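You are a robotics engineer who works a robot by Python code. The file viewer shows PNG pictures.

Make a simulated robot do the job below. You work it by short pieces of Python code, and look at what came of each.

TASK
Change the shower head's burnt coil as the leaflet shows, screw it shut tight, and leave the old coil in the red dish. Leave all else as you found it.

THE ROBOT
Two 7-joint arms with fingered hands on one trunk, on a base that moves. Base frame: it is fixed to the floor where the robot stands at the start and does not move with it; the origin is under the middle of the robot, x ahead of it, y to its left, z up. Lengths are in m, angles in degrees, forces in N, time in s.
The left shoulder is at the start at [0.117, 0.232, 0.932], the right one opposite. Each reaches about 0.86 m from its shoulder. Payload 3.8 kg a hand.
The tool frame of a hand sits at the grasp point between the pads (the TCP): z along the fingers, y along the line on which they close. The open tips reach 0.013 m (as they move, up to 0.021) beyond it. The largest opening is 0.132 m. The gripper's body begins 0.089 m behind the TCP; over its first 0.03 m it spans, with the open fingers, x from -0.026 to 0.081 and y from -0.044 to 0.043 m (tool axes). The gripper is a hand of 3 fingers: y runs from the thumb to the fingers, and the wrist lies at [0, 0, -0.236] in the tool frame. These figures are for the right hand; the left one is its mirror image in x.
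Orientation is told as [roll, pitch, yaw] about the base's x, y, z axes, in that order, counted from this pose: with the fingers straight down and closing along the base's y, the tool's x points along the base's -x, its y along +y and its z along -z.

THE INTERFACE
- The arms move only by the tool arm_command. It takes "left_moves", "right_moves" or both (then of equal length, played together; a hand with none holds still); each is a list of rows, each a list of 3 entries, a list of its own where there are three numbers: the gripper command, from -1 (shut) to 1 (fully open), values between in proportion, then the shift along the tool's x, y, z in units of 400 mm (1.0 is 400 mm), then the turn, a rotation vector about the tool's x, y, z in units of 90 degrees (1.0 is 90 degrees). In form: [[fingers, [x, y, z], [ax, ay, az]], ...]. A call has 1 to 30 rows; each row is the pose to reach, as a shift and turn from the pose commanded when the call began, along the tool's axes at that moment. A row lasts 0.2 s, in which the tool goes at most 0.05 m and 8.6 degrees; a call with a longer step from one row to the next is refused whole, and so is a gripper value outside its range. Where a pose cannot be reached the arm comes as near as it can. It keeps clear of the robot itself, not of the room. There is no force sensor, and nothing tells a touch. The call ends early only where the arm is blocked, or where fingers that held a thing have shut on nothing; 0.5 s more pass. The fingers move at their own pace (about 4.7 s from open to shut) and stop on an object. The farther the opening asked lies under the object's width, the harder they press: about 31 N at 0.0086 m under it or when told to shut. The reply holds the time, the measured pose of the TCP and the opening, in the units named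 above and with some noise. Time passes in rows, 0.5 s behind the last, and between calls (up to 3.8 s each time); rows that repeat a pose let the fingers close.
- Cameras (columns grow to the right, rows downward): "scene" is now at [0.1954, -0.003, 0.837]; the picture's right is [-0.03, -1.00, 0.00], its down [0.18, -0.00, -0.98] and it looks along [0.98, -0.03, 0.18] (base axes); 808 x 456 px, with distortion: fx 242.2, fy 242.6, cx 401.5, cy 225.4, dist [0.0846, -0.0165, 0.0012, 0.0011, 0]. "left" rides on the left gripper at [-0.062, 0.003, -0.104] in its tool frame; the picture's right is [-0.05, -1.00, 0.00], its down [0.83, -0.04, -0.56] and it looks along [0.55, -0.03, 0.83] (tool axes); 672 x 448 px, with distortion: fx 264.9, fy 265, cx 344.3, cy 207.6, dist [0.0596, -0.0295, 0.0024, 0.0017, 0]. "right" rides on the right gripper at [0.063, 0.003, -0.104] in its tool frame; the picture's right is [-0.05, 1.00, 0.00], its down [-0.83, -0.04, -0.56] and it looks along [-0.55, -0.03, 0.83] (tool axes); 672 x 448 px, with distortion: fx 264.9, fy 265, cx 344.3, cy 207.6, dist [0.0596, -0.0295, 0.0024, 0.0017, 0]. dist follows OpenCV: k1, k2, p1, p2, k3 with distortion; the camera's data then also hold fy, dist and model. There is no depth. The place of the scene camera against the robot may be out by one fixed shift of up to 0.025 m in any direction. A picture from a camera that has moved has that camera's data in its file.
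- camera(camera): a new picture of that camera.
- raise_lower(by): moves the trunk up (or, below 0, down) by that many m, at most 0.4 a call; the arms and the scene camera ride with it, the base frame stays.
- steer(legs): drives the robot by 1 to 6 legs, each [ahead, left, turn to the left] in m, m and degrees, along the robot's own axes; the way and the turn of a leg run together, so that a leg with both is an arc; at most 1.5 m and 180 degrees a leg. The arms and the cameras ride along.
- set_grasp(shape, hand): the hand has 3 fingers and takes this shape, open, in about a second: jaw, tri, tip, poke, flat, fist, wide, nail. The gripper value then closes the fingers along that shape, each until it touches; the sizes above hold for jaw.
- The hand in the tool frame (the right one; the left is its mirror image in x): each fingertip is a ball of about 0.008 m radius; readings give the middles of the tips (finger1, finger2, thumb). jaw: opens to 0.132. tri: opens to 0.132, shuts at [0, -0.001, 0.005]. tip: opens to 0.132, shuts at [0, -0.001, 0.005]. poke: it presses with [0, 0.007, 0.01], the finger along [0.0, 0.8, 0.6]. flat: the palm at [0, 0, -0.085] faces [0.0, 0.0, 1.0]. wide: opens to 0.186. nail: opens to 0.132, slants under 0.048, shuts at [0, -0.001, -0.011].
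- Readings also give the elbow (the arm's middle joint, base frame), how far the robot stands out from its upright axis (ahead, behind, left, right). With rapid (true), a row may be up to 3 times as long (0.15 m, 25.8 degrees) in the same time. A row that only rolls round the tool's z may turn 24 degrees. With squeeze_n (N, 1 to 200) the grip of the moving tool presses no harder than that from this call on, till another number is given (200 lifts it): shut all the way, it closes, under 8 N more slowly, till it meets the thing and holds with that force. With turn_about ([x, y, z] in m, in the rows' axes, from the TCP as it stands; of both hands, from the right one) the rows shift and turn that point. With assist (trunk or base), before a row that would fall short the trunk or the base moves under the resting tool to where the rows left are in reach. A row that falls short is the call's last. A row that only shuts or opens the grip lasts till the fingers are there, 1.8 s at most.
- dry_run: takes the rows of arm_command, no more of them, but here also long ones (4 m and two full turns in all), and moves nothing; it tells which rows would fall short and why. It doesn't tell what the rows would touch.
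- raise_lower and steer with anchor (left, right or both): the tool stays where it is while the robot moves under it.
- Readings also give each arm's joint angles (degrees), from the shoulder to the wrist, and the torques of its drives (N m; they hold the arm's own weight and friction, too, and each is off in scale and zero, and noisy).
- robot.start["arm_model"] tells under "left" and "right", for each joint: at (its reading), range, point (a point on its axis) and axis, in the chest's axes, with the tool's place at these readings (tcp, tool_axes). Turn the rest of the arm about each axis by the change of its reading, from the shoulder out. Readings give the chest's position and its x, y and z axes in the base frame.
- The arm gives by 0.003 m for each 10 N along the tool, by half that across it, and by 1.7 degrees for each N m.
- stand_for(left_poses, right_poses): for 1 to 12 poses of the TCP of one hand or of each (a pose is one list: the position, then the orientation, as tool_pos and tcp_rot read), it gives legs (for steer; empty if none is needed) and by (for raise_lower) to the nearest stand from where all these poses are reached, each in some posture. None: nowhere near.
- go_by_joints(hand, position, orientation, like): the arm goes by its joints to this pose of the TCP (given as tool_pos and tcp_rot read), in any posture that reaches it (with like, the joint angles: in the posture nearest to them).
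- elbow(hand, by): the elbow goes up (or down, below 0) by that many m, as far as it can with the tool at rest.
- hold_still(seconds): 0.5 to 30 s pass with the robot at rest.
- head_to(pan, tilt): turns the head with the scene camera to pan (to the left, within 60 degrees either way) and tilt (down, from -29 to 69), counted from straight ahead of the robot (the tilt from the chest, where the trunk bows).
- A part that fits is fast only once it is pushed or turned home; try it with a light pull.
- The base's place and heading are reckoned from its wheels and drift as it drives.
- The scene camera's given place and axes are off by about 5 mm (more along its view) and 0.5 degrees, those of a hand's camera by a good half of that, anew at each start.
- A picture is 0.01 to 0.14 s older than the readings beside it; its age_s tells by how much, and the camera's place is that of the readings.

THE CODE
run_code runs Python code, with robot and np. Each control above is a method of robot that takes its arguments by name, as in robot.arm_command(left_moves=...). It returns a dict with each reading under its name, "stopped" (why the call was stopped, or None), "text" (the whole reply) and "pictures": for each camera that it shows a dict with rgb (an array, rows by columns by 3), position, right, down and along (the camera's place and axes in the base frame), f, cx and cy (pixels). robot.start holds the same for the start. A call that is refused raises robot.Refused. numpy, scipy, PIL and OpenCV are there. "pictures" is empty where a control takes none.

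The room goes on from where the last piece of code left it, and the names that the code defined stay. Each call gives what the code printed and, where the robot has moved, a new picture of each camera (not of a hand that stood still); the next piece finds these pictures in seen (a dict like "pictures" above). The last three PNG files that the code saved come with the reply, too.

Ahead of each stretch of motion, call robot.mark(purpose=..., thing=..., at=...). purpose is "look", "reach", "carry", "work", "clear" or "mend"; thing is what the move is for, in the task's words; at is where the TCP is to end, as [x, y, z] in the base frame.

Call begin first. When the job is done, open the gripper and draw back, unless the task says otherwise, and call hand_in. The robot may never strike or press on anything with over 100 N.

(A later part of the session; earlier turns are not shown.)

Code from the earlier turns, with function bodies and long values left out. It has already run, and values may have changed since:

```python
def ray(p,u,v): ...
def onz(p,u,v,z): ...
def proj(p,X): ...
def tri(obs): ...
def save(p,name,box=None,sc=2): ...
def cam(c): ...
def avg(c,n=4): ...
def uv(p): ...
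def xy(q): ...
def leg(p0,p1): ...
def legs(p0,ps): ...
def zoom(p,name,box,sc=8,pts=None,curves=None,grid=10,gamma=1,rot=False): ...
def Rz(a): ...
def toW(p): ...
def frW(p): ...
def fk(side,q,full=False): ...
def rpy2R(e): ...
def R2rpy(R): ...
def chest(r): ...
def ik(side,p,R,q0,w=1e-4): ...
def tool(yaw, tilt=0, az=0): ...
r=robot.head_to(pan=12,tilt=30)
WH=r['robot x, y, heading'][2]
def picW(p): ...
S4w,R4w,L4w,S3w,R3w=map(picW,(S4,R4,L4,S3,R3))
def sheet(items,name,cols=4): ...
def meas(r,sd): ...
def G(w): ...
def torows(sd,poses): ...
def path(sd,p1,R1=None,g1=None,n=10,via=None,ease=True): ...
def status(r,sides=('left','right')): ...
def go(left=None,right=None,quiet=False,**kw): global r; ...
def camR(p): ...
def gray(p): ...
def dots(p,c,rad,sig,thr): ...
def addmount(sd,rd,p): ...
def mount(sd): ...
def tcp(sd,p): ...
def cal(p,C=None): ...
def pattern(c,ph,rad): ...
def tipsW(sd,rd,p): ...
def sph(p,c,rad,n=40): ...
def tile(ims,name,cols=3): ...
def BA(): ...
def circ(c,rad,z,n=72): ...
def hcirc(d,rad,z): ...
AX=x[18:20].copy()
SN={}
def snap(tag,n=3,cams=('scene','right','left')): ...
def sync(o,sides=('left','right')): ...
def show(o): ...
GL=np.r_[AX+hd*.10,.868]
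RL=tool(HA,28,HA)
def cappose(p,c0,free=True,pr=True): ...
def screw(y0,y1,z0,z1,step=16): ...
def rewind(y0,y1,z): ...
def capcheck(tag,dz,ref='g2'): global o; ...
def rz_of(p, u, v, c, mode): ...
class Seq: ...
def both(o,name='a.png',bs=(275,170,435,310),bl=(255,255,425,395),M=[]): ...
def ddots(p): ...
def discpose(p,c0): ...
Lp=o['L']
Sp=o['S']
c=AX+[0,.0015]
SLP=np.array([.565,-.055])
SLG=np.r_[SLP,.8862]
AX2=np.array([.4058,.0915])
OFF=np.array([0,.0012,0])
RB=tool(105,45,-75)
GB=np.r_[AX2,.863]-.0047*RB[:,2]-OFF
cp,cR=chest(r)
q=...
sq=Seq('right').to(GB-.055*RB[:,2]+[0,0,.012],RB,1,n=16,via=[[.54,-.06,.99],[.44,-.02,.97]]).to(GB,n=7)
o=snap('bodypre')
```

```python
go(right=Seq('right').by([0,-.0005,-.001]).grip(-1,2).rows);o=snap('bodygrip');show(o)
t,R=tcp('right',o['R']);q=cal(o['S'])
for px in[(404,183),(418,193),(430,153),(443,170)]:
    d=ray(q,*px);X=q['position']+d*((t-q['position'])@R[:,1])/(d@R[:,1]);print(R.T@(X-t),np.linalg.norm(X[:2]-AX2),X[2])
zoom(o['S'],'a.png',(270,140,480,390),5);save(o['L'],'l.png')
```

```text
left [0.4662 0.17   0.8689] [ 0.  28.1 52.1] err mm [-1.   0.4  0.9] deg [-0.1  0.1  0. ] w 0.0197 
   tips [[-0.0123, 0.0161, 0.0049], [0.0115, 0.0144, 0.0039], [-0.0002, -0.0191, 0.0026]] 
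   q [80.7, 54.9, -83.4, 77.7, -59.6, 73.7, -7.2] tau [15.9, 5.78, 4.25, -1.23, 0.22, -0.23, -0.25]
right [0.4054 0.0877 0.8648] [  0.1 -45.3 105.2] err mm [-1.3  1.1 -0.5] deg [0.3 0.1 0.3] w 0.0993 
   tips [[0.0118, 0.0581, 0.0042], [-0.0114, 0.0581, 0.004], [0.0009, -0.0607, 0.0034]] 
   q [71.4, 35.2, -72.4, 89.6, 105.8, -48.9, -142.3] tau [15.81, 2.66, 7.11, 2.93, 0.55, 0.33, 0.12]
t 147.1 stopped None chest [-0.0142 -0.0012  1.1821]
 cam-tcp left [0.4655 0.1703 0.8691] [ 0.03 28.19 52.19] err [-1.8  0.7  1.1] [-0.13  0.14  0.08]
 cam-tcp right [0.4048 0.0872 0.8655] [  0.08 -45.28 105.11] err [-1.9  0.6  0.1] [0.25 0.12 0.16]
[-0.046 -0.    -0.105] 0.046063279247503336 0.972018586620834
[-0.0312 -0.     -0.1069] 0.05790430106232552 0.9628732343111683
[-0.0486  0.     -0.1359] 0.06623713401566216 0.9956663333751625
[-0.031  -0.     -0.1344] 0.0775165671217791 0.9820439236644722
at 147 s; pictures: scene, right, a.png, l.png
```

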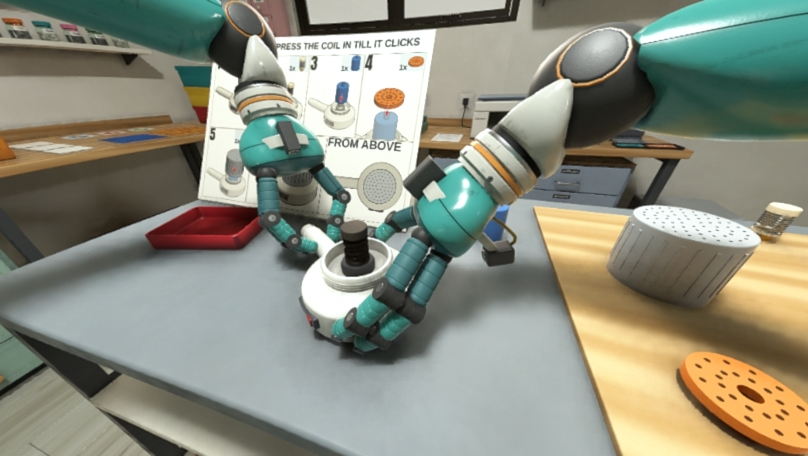

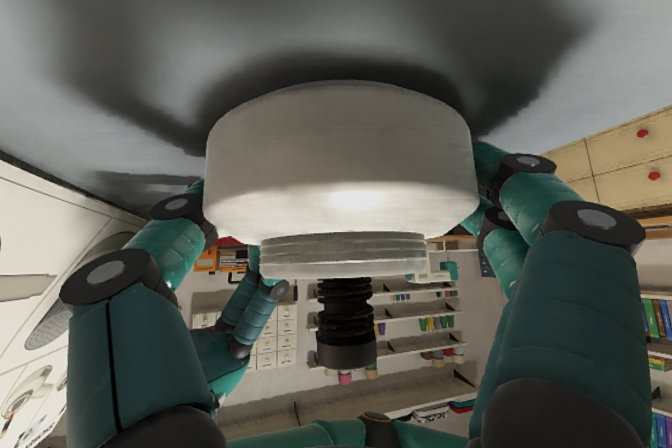

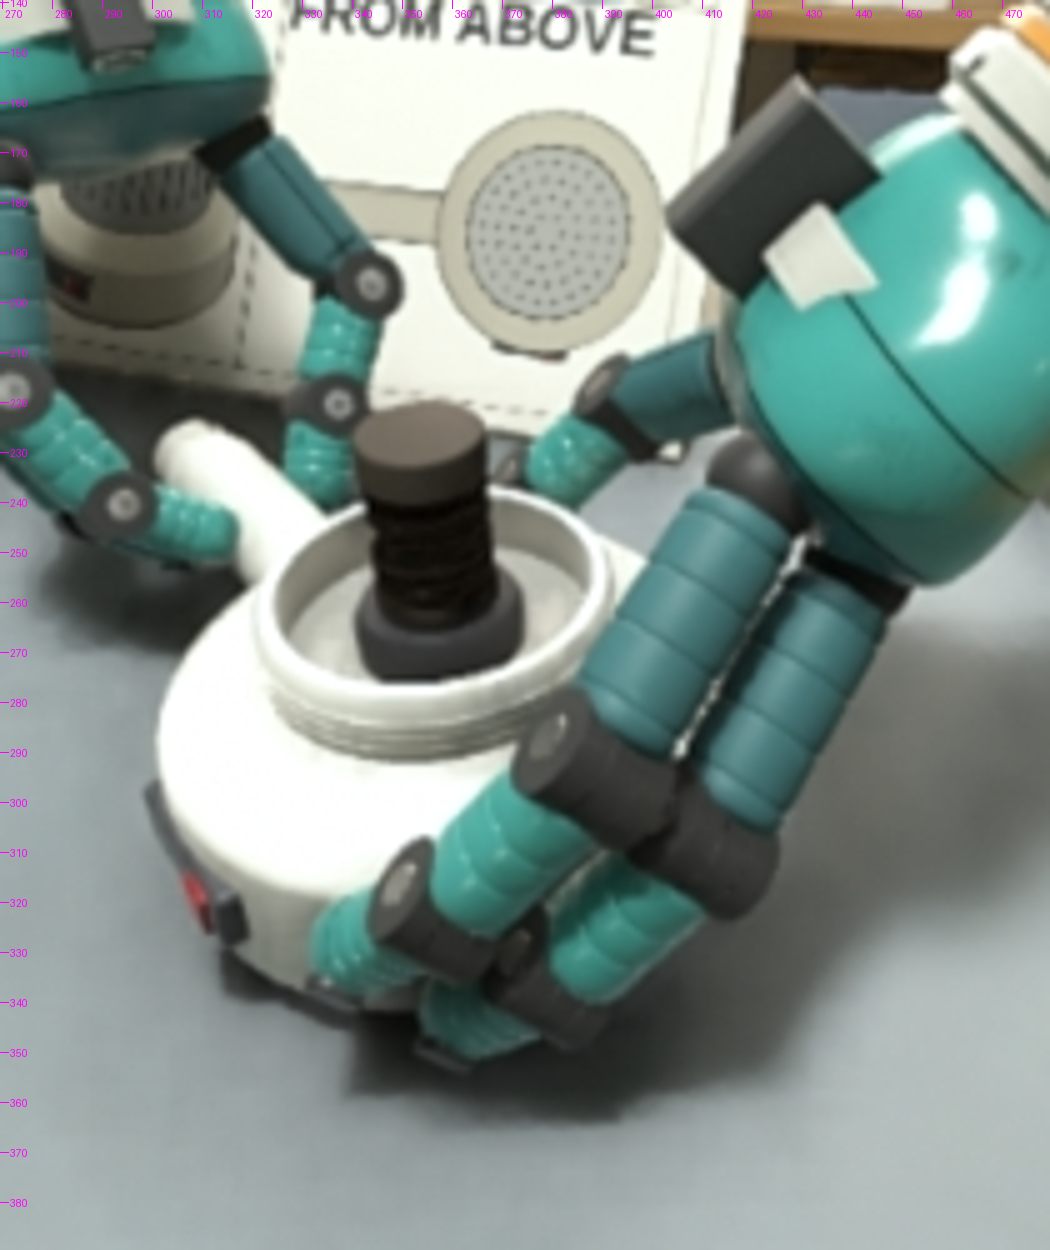

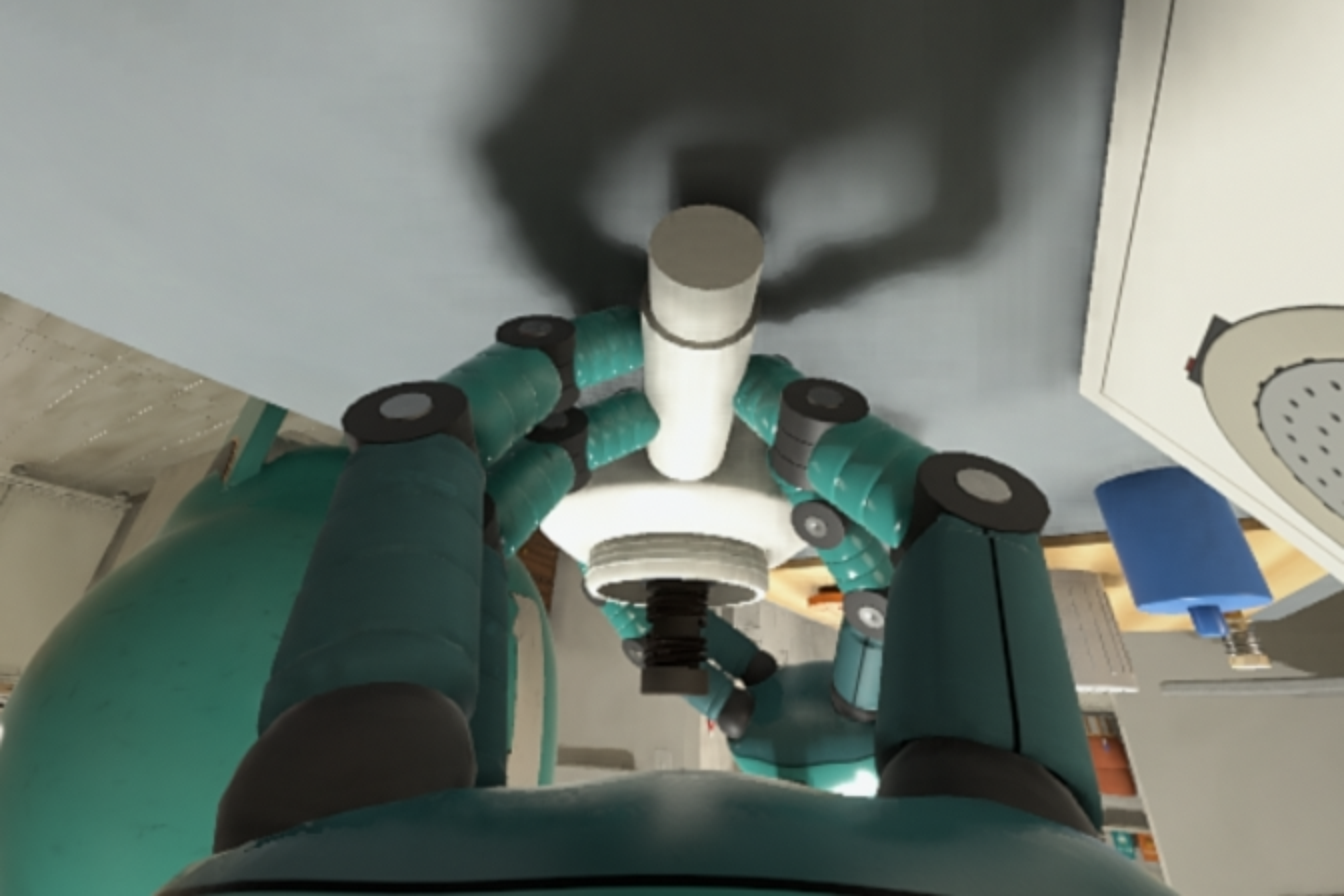

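```python
OFFL=np.array([-.0009,.0005,.0009])
RC=tool(100);GO=np.r_[AX2,.9255]-.0015*RC[:,1]-OFFL
robot.mark(purpose='reach',thing="the burnt coil",at=list(frW(GO)))
sq=Seq('left').grip(G(.048)).by([.001,.002,.022],n=2,ease=False).to(GO+[0,0,.008],RC,n=13,via=[[.465,.175,.97],np.r_[AX2+[0,.015],.975]]).to(GO,n=3)
d=robot.dry_run(left_moves=torows('left',sq.rows))['text'];print(d)
if d.startswith('every'):
    go(left=sq.rows);o=snap('oldpre');show(o)
    tile([zoom(o['S'],None,(275,170,435,310),4.7),zoom(o['L'],None,(260,100,430,240),4.7)],'a.png',2);save(o['R'],'r.png',sc=1.5)
```

```text
every row is in reach
left fingertips at the last pose, as now bent (base frame): [[-4.35, -0.318, 0.921], [-4.331, -0.303, 0.922], [-4.36, -0.283, 0.923]]
left [0.4066 0.0916 0.926 ] [ -0.1   0.1 100.1] err mm [-1.6  0.4  1.4] deg [-0.1 -0.1  0.1] w 0.0479 
   tips [[-0.012, 0.0315, 0.0052], [0.0128, 0.0322, 0.0051], [0.0004, -0.0326, 0.0041]] 
   q [104.2, 49.8, -96.8, 109.6, -82.4, 68.4, 88.2] tau [14.89, 4.03, 3.73, -1.03, -0.08, -0.08, -0.21]
right [0.4054 0.0877 0.8649] [  0.1 -45.3 105.3] err mm [-1.3  1.1 -0.4] deg [0.3 0.1 0.4] w 0.0995 
   tips [[0.0118, 0.0581, 0.0042], [-0.0114, 0.0581, 0.004], [0.0009, -0.0607, 0.0034]] 
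   q [71.5, 35.1, -72.3, 89.5, 105.9, -49.1, -142.4] tau [16.22, 3.13, 7.22, 3.23, 0.44, 0.53, 0.15]
t 152.0 stopped None chest [-0.0141 -0.0011  1.182 ]
 cam-tcp left [0.4078 0.0926 0.9274] [ -0.27   0.03 100.05] err [-0.3  1.3  2.8] [ 0.01 -0.27  0.05]
 cam-tcp right [0.4067 0.0884 0.8659] [  0.1  -45.24 105.29] err [-0.   1.8  0.6] [0.21 0.13 0.36]
at 152 s; pictures: scene, left, a.png, r.png
```

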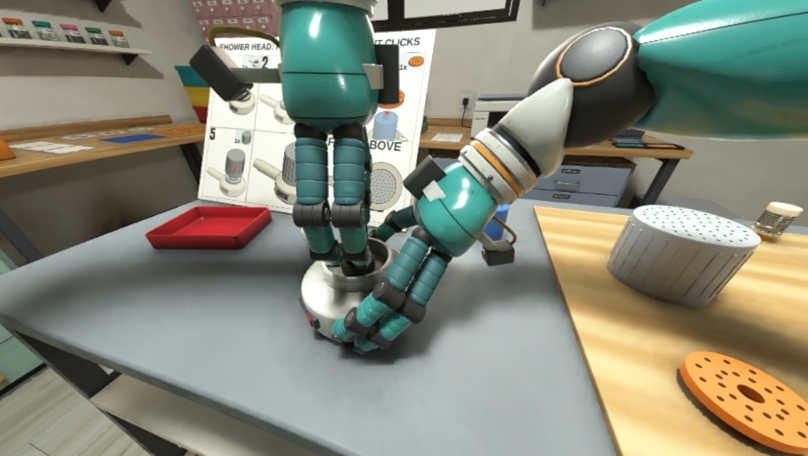

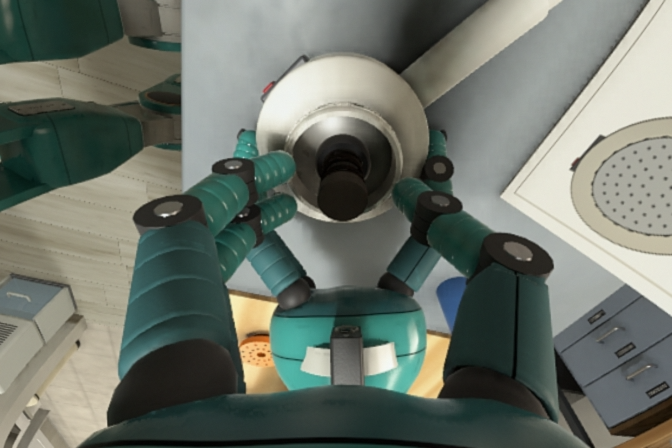

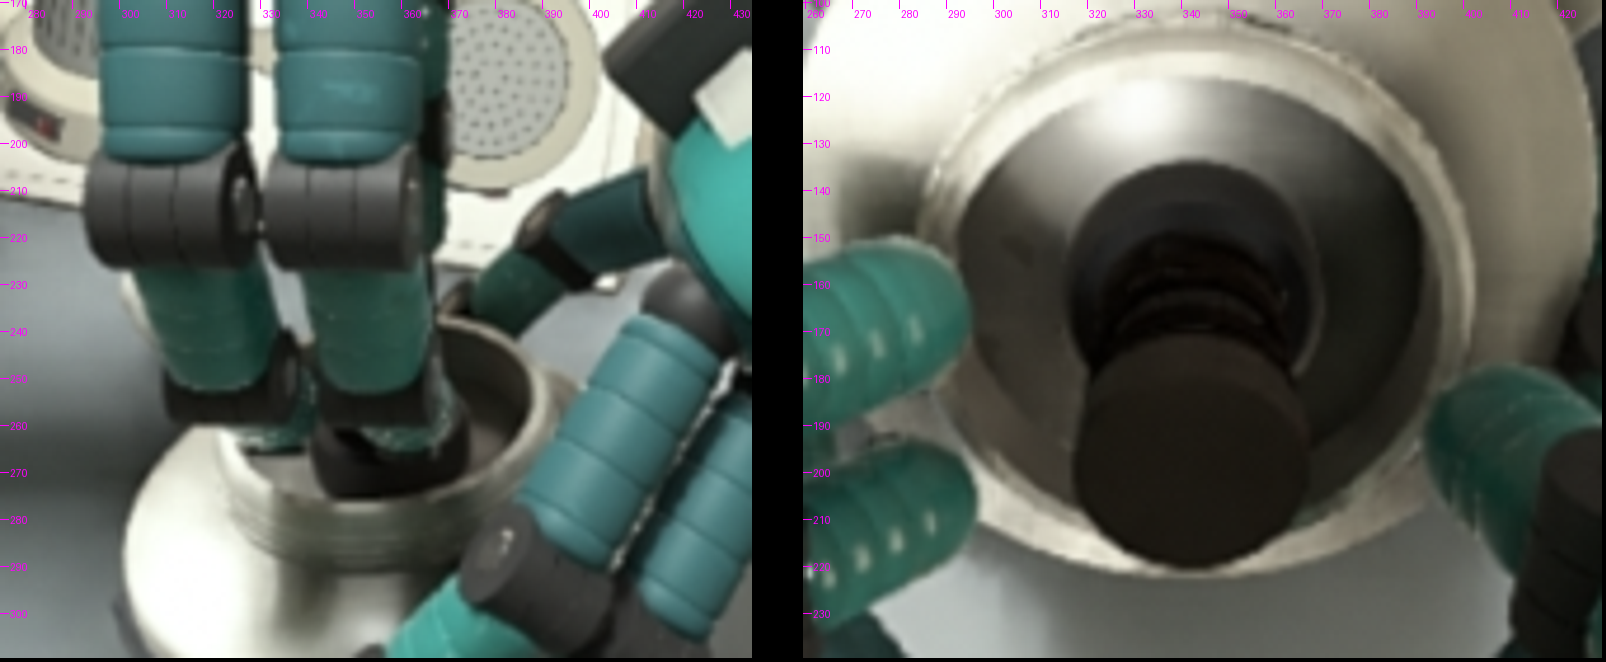

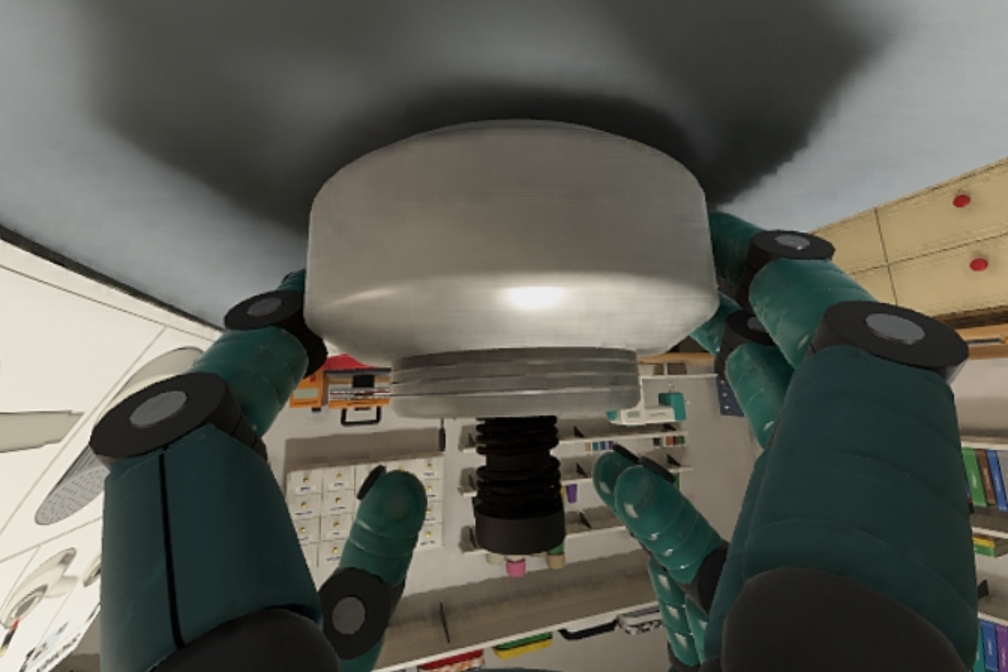

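```python
go(left=Seq('left').grip(-1,2).rows);o=snap('oldgrip');show(o)
robot.mark(purpose='work',thing="the burnt coil",at=list(frW(GO+[0,0,.03])))
go(left=Seq('left').by([0,0,.005],n=4,ease=False).rows);o=snap('old5');show(o)
tile([zoom(SN[k]['R'],None,(270,220,430,390),4.5,gamma=.6) for k in('oldgrip','old5')]+[zoom(SN[k]['L'],None,(265,100,425,240),4.5,gamma=.6) for k in('oldgrip','old5')],'a.png',2)
```

```text
left [0.4071 0.0917 0.9257] [ -0.1   0.1 100.1] err mm [-1.1  0.5  1.1] deg [-0.1 -0.1  0.1] w 0.0151 
   tips [[-0.012, 0.014, 0.0055], [0.0124, 0.0127, 0.0054], [-0.0002, -0.0155, 0.0038]] 
   q [104.2, 49.8, -96.9, 109.5, -82.4, 68.4, 88.1] tau [14.38, 3.11, 4.31, -1.82, 0.05, 0.06, -0.34]
right [0.4053 0.0877 0.8649] [  0.1 -45.3 105.3] err mm [-1.4  1.1 -0.4] deg [0.3 0.1 0.4] w 0.0995 
   tips [[0.0118, 0.0581, 0.0042], [-0.0114, 0.0581, 0.004], [0.0009, -0.0607, 0.0034]] 
   q [71.5, 35.2, -72.3, 89.6, 105.8, -49.0, -142.4] tau [16.33, 3.31, 7.04, 2.28, 0.4, 0.57, 0.11]
t 154.0 stopped None chest [-0.0139 -0.0011  1.182 ]
 cam-tcp left [0.4082 0.0926 0.9271] [ -0.24   0.04 100.09] err [-0.   1.3  2.5] [ 0.   -0.24  0.09]
 cam-tcp right [0.4065 0.0884 0.8659] [  0.08 -45.24 105.3 ] err [-0.1  1.8  0.6] [0.22 0.12 0.36]
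left [0.4068 0.0908 0.9313] [ -0.2   0.1 100.1] err mm [-1.4 -0.5  1.7] deg [-0.1 -0.2  0.1] w 0.0151 
   tips [[-0.012, 0.014, 0.0055], [0.0124, 0.0127, 0.0054], [-0.0002, -0.0155, 0.0038]] 
   q [104.6, 50.0, -96.5, 109.6, -81.9, 68.8, 87.9] tau [14.97, 3.75, 4.11, -1.28, 0.16, 0.12, -0.32]
right [0.4056 0.0875 0.8649] [  0.1 -45.3 105.3] err mm [-1.   0.9 -0.4] deg [0.3 0.1 0.4] w 0.0995 
   tips [[0.0118, 0.0581, 0.0042], [-0.0114, 0.0581, 0.004], [0.0009, -0.0607, 0.0034]] 
   q [71.4, 35.2, -72.3, 89.5, 105.9, -49.1, -142.4] tau [16.33, 3.44, 6.62, 3.44, 0.45, 0.54, 0.23]
t 155.2 stopped None chest [-0.014  -0.0012  1.182 ]
 cam-tcp left [0.4087 0.0921 0.9304] [ -0.02   0.03 100.  ] err [0.6 0.8 0.8] [-0.03 -0.03  0.  ]
 cam-tcp right [0.4069 0.0881 0.8659] [  0.09 -45.26 105.27] err [0.2 1.5 0.6] [0.23 0.13 0.34]
at 155 s; pictures: scene, left, a.png
```

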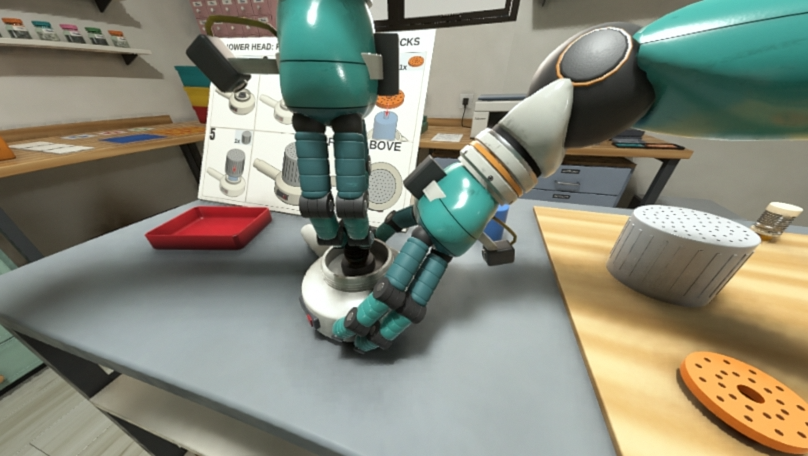

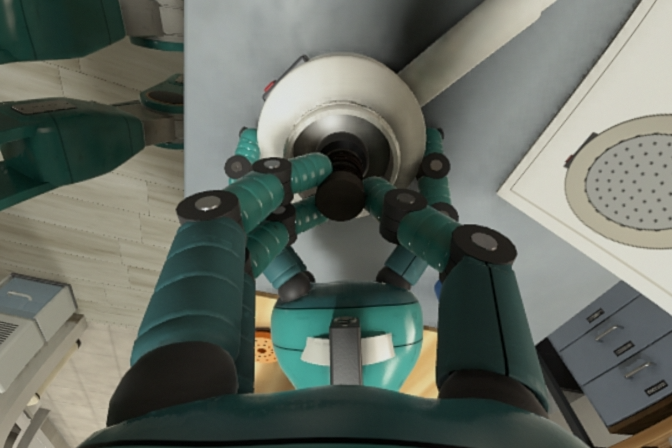

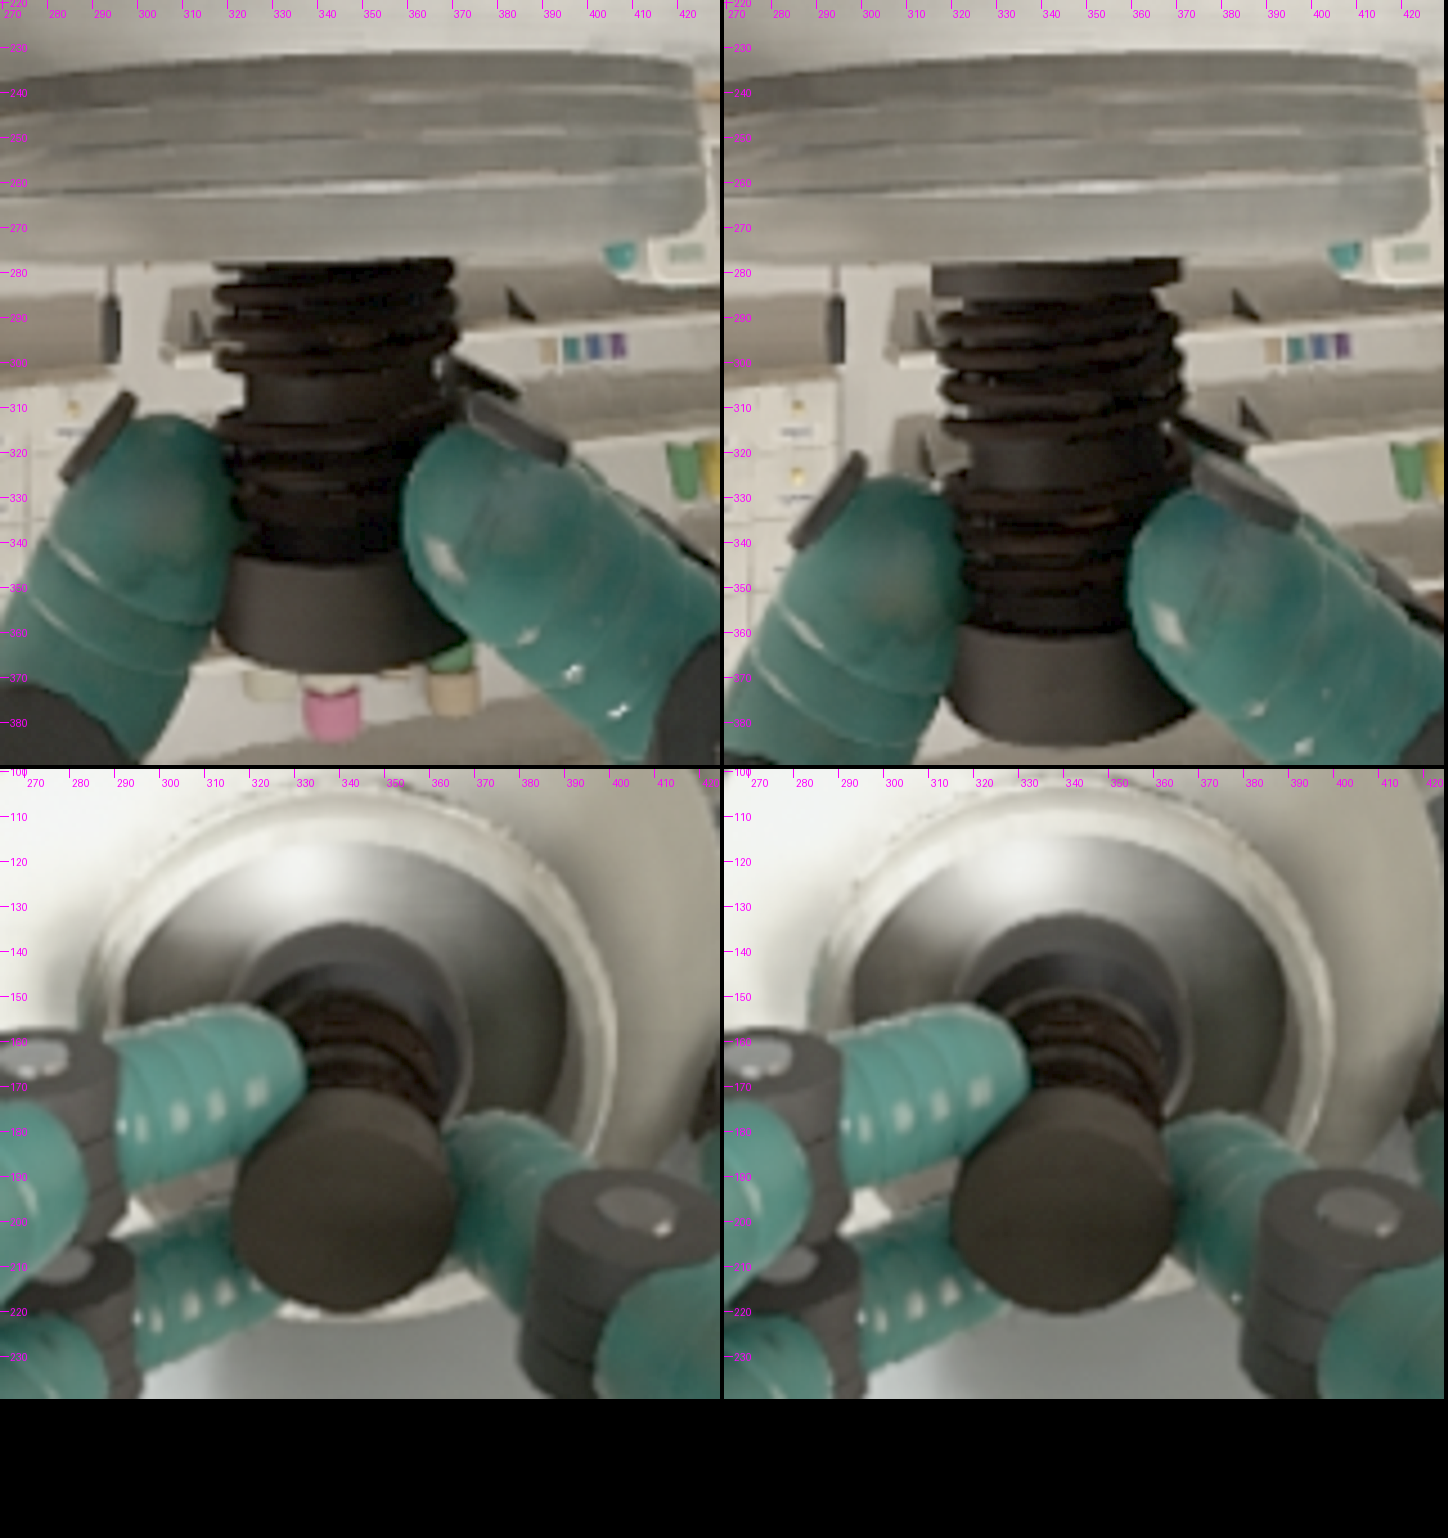

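```python
DISH=np.array([.487,.347])
robot.mark(purpose='carry',thing="the old coil to the red dish",at=list(frW(np.r_[DISH,.885])))
go(left=Seq('left').by([0,0,.024],n=5).rows,quiet=True);o=snap('oldout');show(o)
tile([zoom(o['R'],None,(270,250,430,420),4.5,gamma=.6),zoom(o['S'],None,(300,190,410,300),7,gamma=.6)],'a.png',2)
go(left=Seq('left').to(np.r_[DISH,.903],n=15,via=[[.41,.12,.99],np.r_[DISH,.99]]).rows);o=snap('oldover');show(o)
zoom(o['S'],'b.png',(135,150,285,260),8);zoom(o['S'],'c.png',(310,225,405,300),14,gamma=.7)
```

```text
cam-tcp left [0.4077 0.0929 0.9549] [ -0.18  -0.   100.06] err [-0.5  1.6  1.3] [ 0.03 -0.17  0.06]
 cam-tcp right [0.4067 0.0882 0.8659] [  0.09 -45.26 105.31] err [0.  1.6 0.6] [0.23 0.13 0.37]
left [0.4872 0.3463 0.904 ] [ -0.1   0.1 100.1] err mm [ 0.2 -0.7  1. ] deg [-0.1 -0.1  0.1] w 0.0152 
   tips [[-0.012, 0.014, 0.0055], [0.0124, 0.0127, 0.0054], [-0.0001, -0.0157, 0.0034]] 
   q [93.9, 73.9, -99.6, 91.7, -78.1, 67.1, 43.5] tau [13.43, 4.07, 3.89, -1.26, -0.11, -0.03, -0.21]
right [0.4054 0.0878 0.8649] [  0.1 -45.1 105.3] err mm [-1.2  1.2 -0.4] deg [0.1 0.1 0.4] w 0.0994 
   tips [[0.0118, 0.0581, 0.0042], [-0.0114, 0.0581, 0.004], [0.0009, -0.0607, 0.0034]] 
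   q [71.7, 35.3, -72.3, 89.8, 105.8, -49.0, -142.2] tau [15.85, 2.85, 6.93, 2.29, 0.41, 0.52, 0.16]
t 160.0 stopped None chest [-0.0142 -0.0012  1.1803]
 cam-tcp left [0.4883 0.3474 0.9032] [ -0.12   0.11 100.19] err [1.3 0.4 0.2] [-0.09 -0.14  0.19]
 cam-tcp right [0.4065 0.0884 0.8659] [  0.09 -45.22 105.31] err [-0.1  1.8  0.6] [0.2  0.12 0.37]
at 160 s; pictures: scene, left, a.png, b.png, c.png
```

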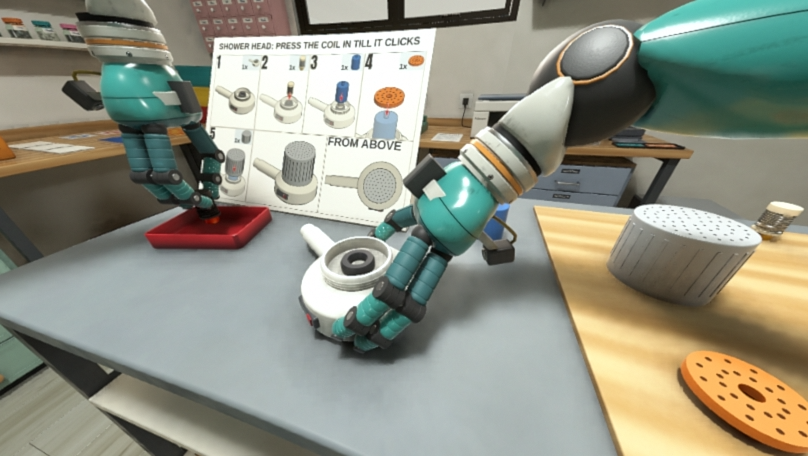

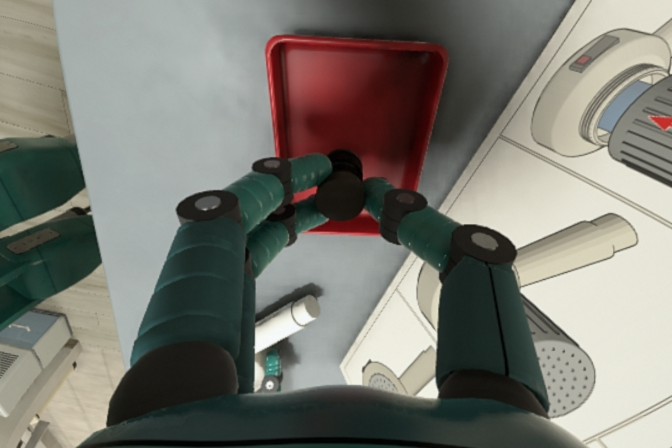

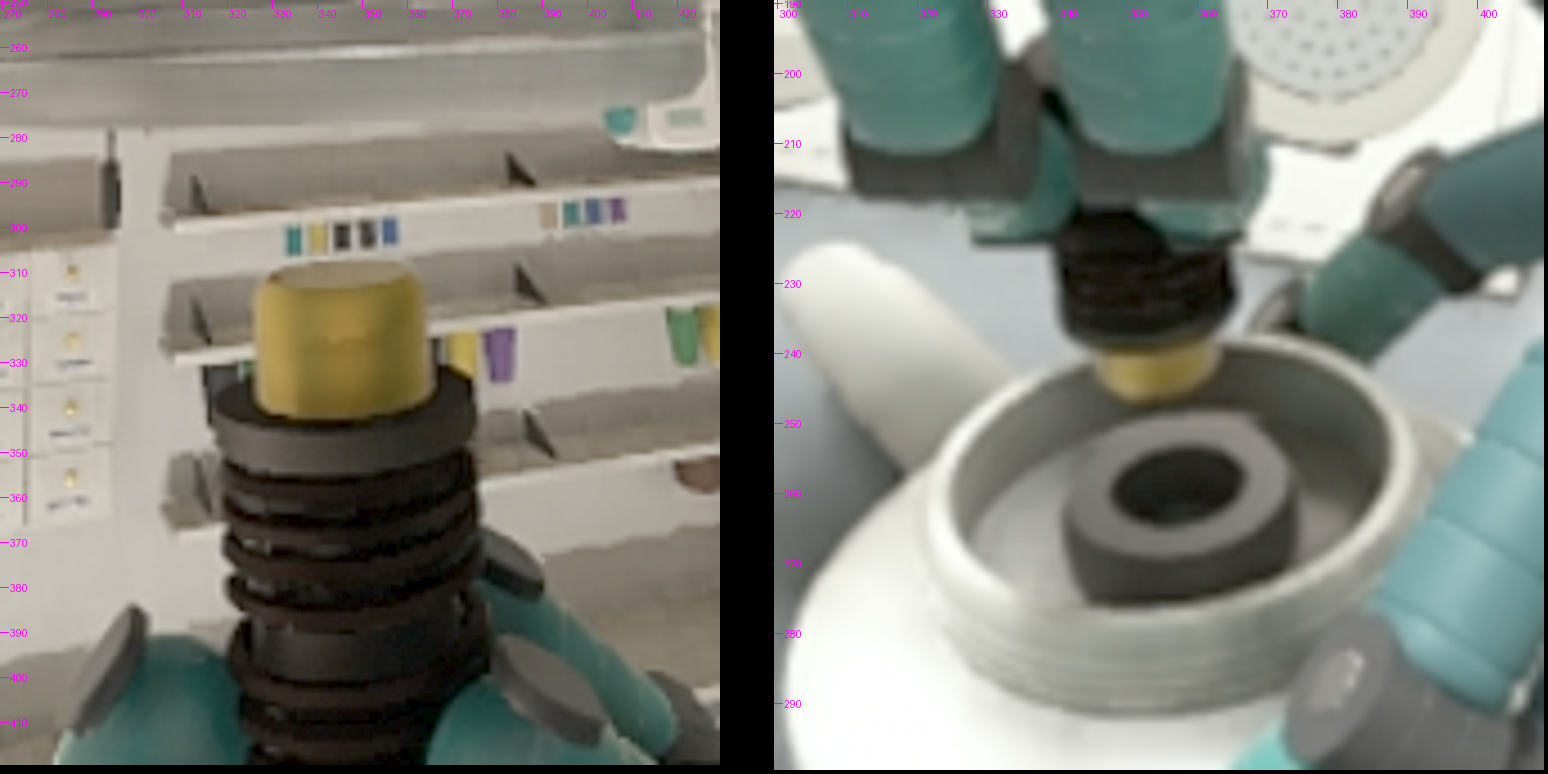

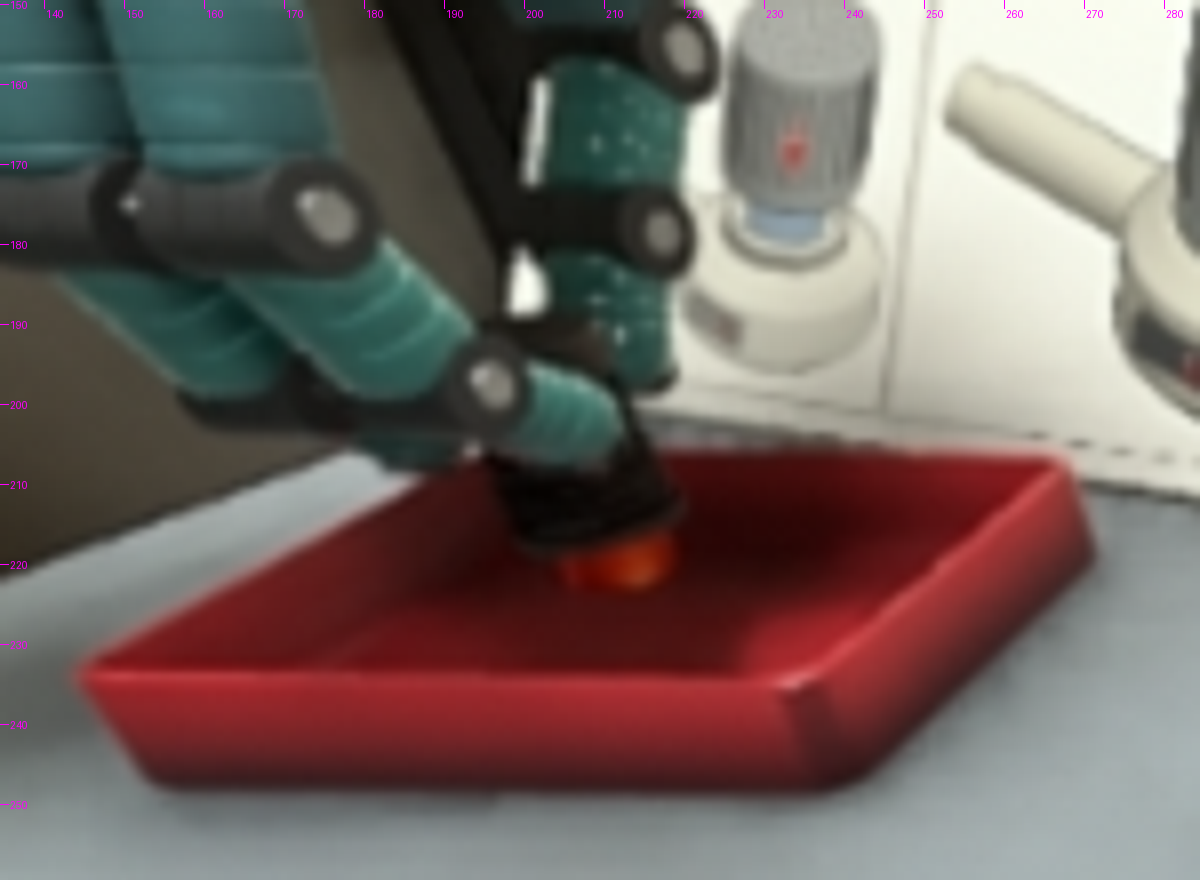

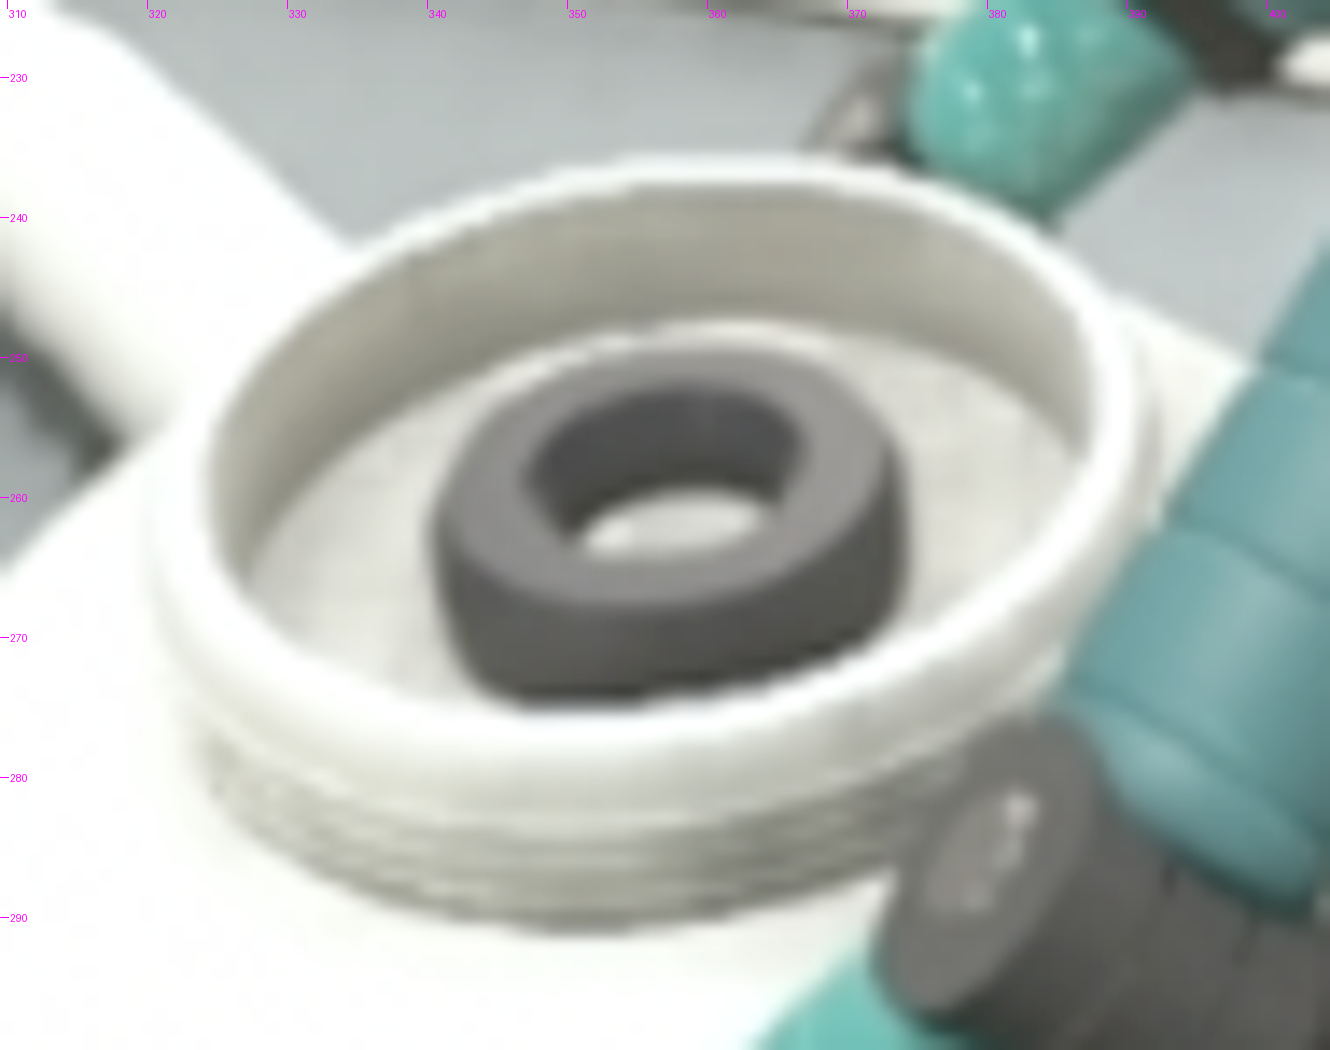

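```python
Rp=SN['oldout']['R'];print('plug bottom',rz_of(Rp,344,313.5,AX2,.007),rz_of(Rp,344,307,AX2,-.007),'flange',rz_of(Rp,346,346,AX2,.0115),rz_of(Rp,326,330,AX2,'sil'),rz_of(Rp,365.5,330,AX2,'sil'),'seated top',rz_of(SN['oldgrip']['R'],346,369,AX2,.0115))
go(left=Seq('left').to(np.r_[DISH,.8815],n=7).rows);o=snap('olddown');show(o)
zoom(o['S'],'b.png',(135,150,285,260),8);tile([zoom(SN[k]['L'],None,(265,100,425,240),4.5,gamma=.6) for k in('oldover','olddown')],'a.png',2)
```

```text
plug bottom (0.0008, 0.9152) (0.0007, 0.9151) flange (0.0005, 0.9253) (0.0084, 0.9223) (-0.0077, 0.9229) seated top (0.0006, 0.9326)
left [0.4853 0.3457 0.8835] [ -0.3   0.1 100.1] err mm [-1.7 -1.3  2. ] deg [-0.  -0.3  0.1] w 0.0152 
   tips [[-0.012, 0.014, 0.0055], [0.0124, 0.0127, 0.0054], [0.0003, -0.0161, 0.0025]] 
   q [91.9, 72.9, -100.0, 91.5, -79.4, 64.9, 44.2] tau [11.29, 3.08, 2.17, -1.27, 0.1, 0.01, -0.21]
right [0.4054 0.0877 0.8649] [  0.1 -45.1 105.3] err mm [-1.3  1.1 -0.4] deg [0.1 0.1 0.4] w 0.0993 
   tips [[0.0118, 0.0581, 0.0042], [-0.0114, 0.0581, 0.004], [0.0009, -0.0607, 0.0034]] 
   q [71.6, 35.2, -72.3, 89.7, 105.8, -49.1, -142.3] tau [15.41, 2.92, 6.73, 2.51, 0.5, 0.36, 0.13]
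t 161.7 stopped None chest [-0.0144 -0.0013  1.1804]
 cam-tcp left [0.4869 0.345  0.8846] [-0.32  0.18 99.98] err [-0.1 -2.   3.1] [-0.12 -0.35 -0.02]
 cam-tcp right [0.4065 0.0883 0.8658] [  0.09 -45.24 105.31] err [-0.2  1.7  0.5] [0.21 0.12 0.37]
at 162 s; pictures: scene, left, b.png, a.png
```

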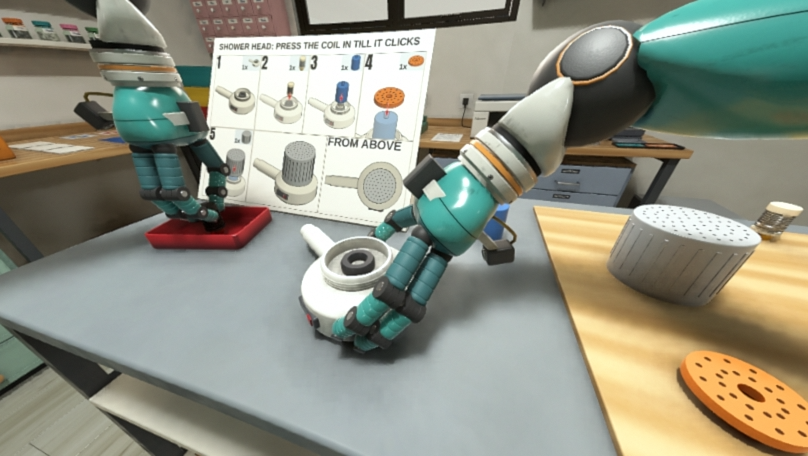

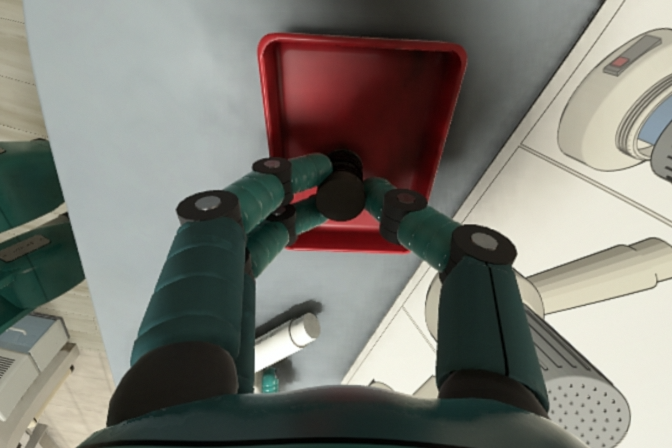

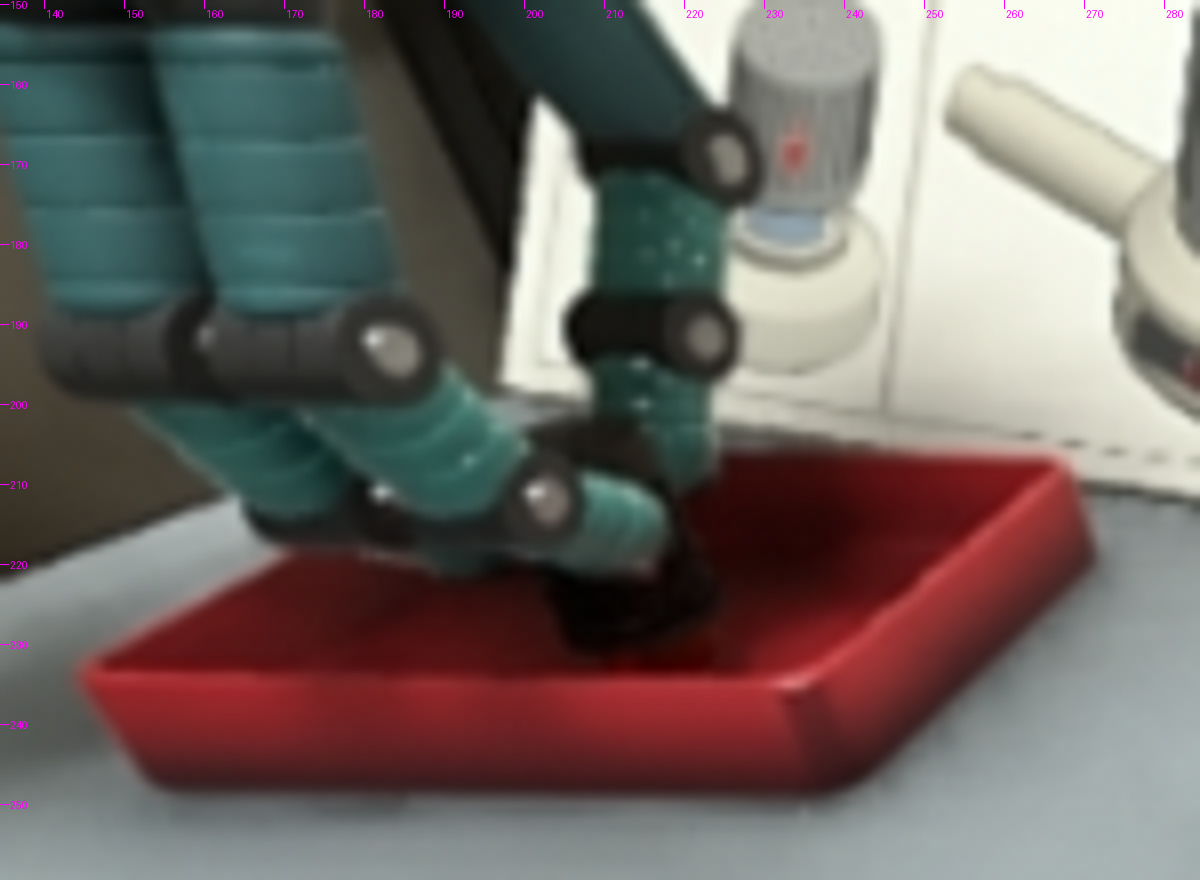

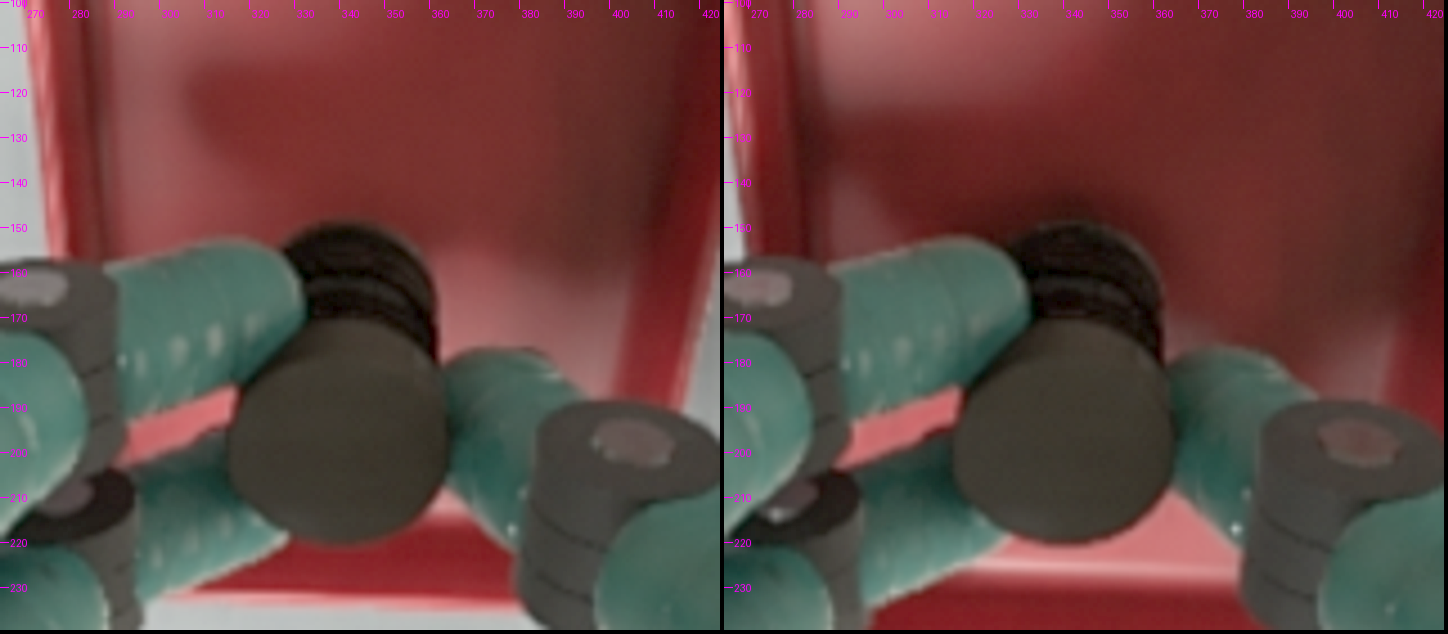

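```python
robot.mark(purpose='clear',thing="the old coil in the red dish",at=list(frW(np.r_[DISH,.92])))
go(left=Seq('left').by([0,0,.0007]).grip(G(.024)).grip(G(.048)).by([0,0,.035],n=3,ease=False).rows,quiet=True)
oc=snap('oldleft',cams=('scene','left'));zoom(oc['L'],'b.png',(230,10,480,260),4)
robot.mark(purpose='reach',thing="the shower head's handle",at=list(frW(GL)))
sq=Seq('left').to(GL+[.001,.002,.012],RL,n=14,via=[[.48,.30,.97],[.468,.175,.96]]).to(GL,n=3).grip(-1,2)
go(left=sq.rows);o=snap('handle2');show(o)
```

```text
left [0.4655 0.1706 0.8691] [-0.2 28.3 51.9] err mm [-1.7  1.   1.1] deg [-0.3  0.  -0.1] w 0.0208 
   tips [[-0.0119, 0.0182, 0.0053], [0.0118, 0.0146, 0.0037], [0.0006, -0.0176, 0.0024]] 
   q [82.0, 54.8, -85.8, 77.1, -57.7, 72.8, -8.4] tau [16.12, 4.97, 4.32, -1.24, 0.4, 0.03, -0.28]
right [0.4055 0.0877 0.8648] [  0.  -45.4 105.3] err mm [-1.1  1.1 -0.5] deg [0.4 0.1 0.3] w 0.099 
   tips [[0.0118, 0.0581, 0.0042], [-0.0114, 0.0581, 0.004], [0.0009, -0.0607, 0.0034]] 
   q [71.3, 35.1, -72.3, 89.5, 105.9, -49.0, -142.5] tau [16.63, 3.15, 6.95, 2.47, 0.46, 0.38, 0.13]
t 169.8 stopped None chest [-0.0148 -0.0006  1.1806]
 cam-tcp left [0.4676 0.1703 0.8686] [-0.21 28.27 51.93] err [0.3 0.8 0.6] [-0.32  0.02 -0.07]
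 cam-tcp right [0.4066 0.0882 0.8658] [  0.01 -45.28 105.29] err [-0.1  1.6  0.5] [0.27 0.08 0.3 ]
at 170 s; pictures: scene, left, b.png
```

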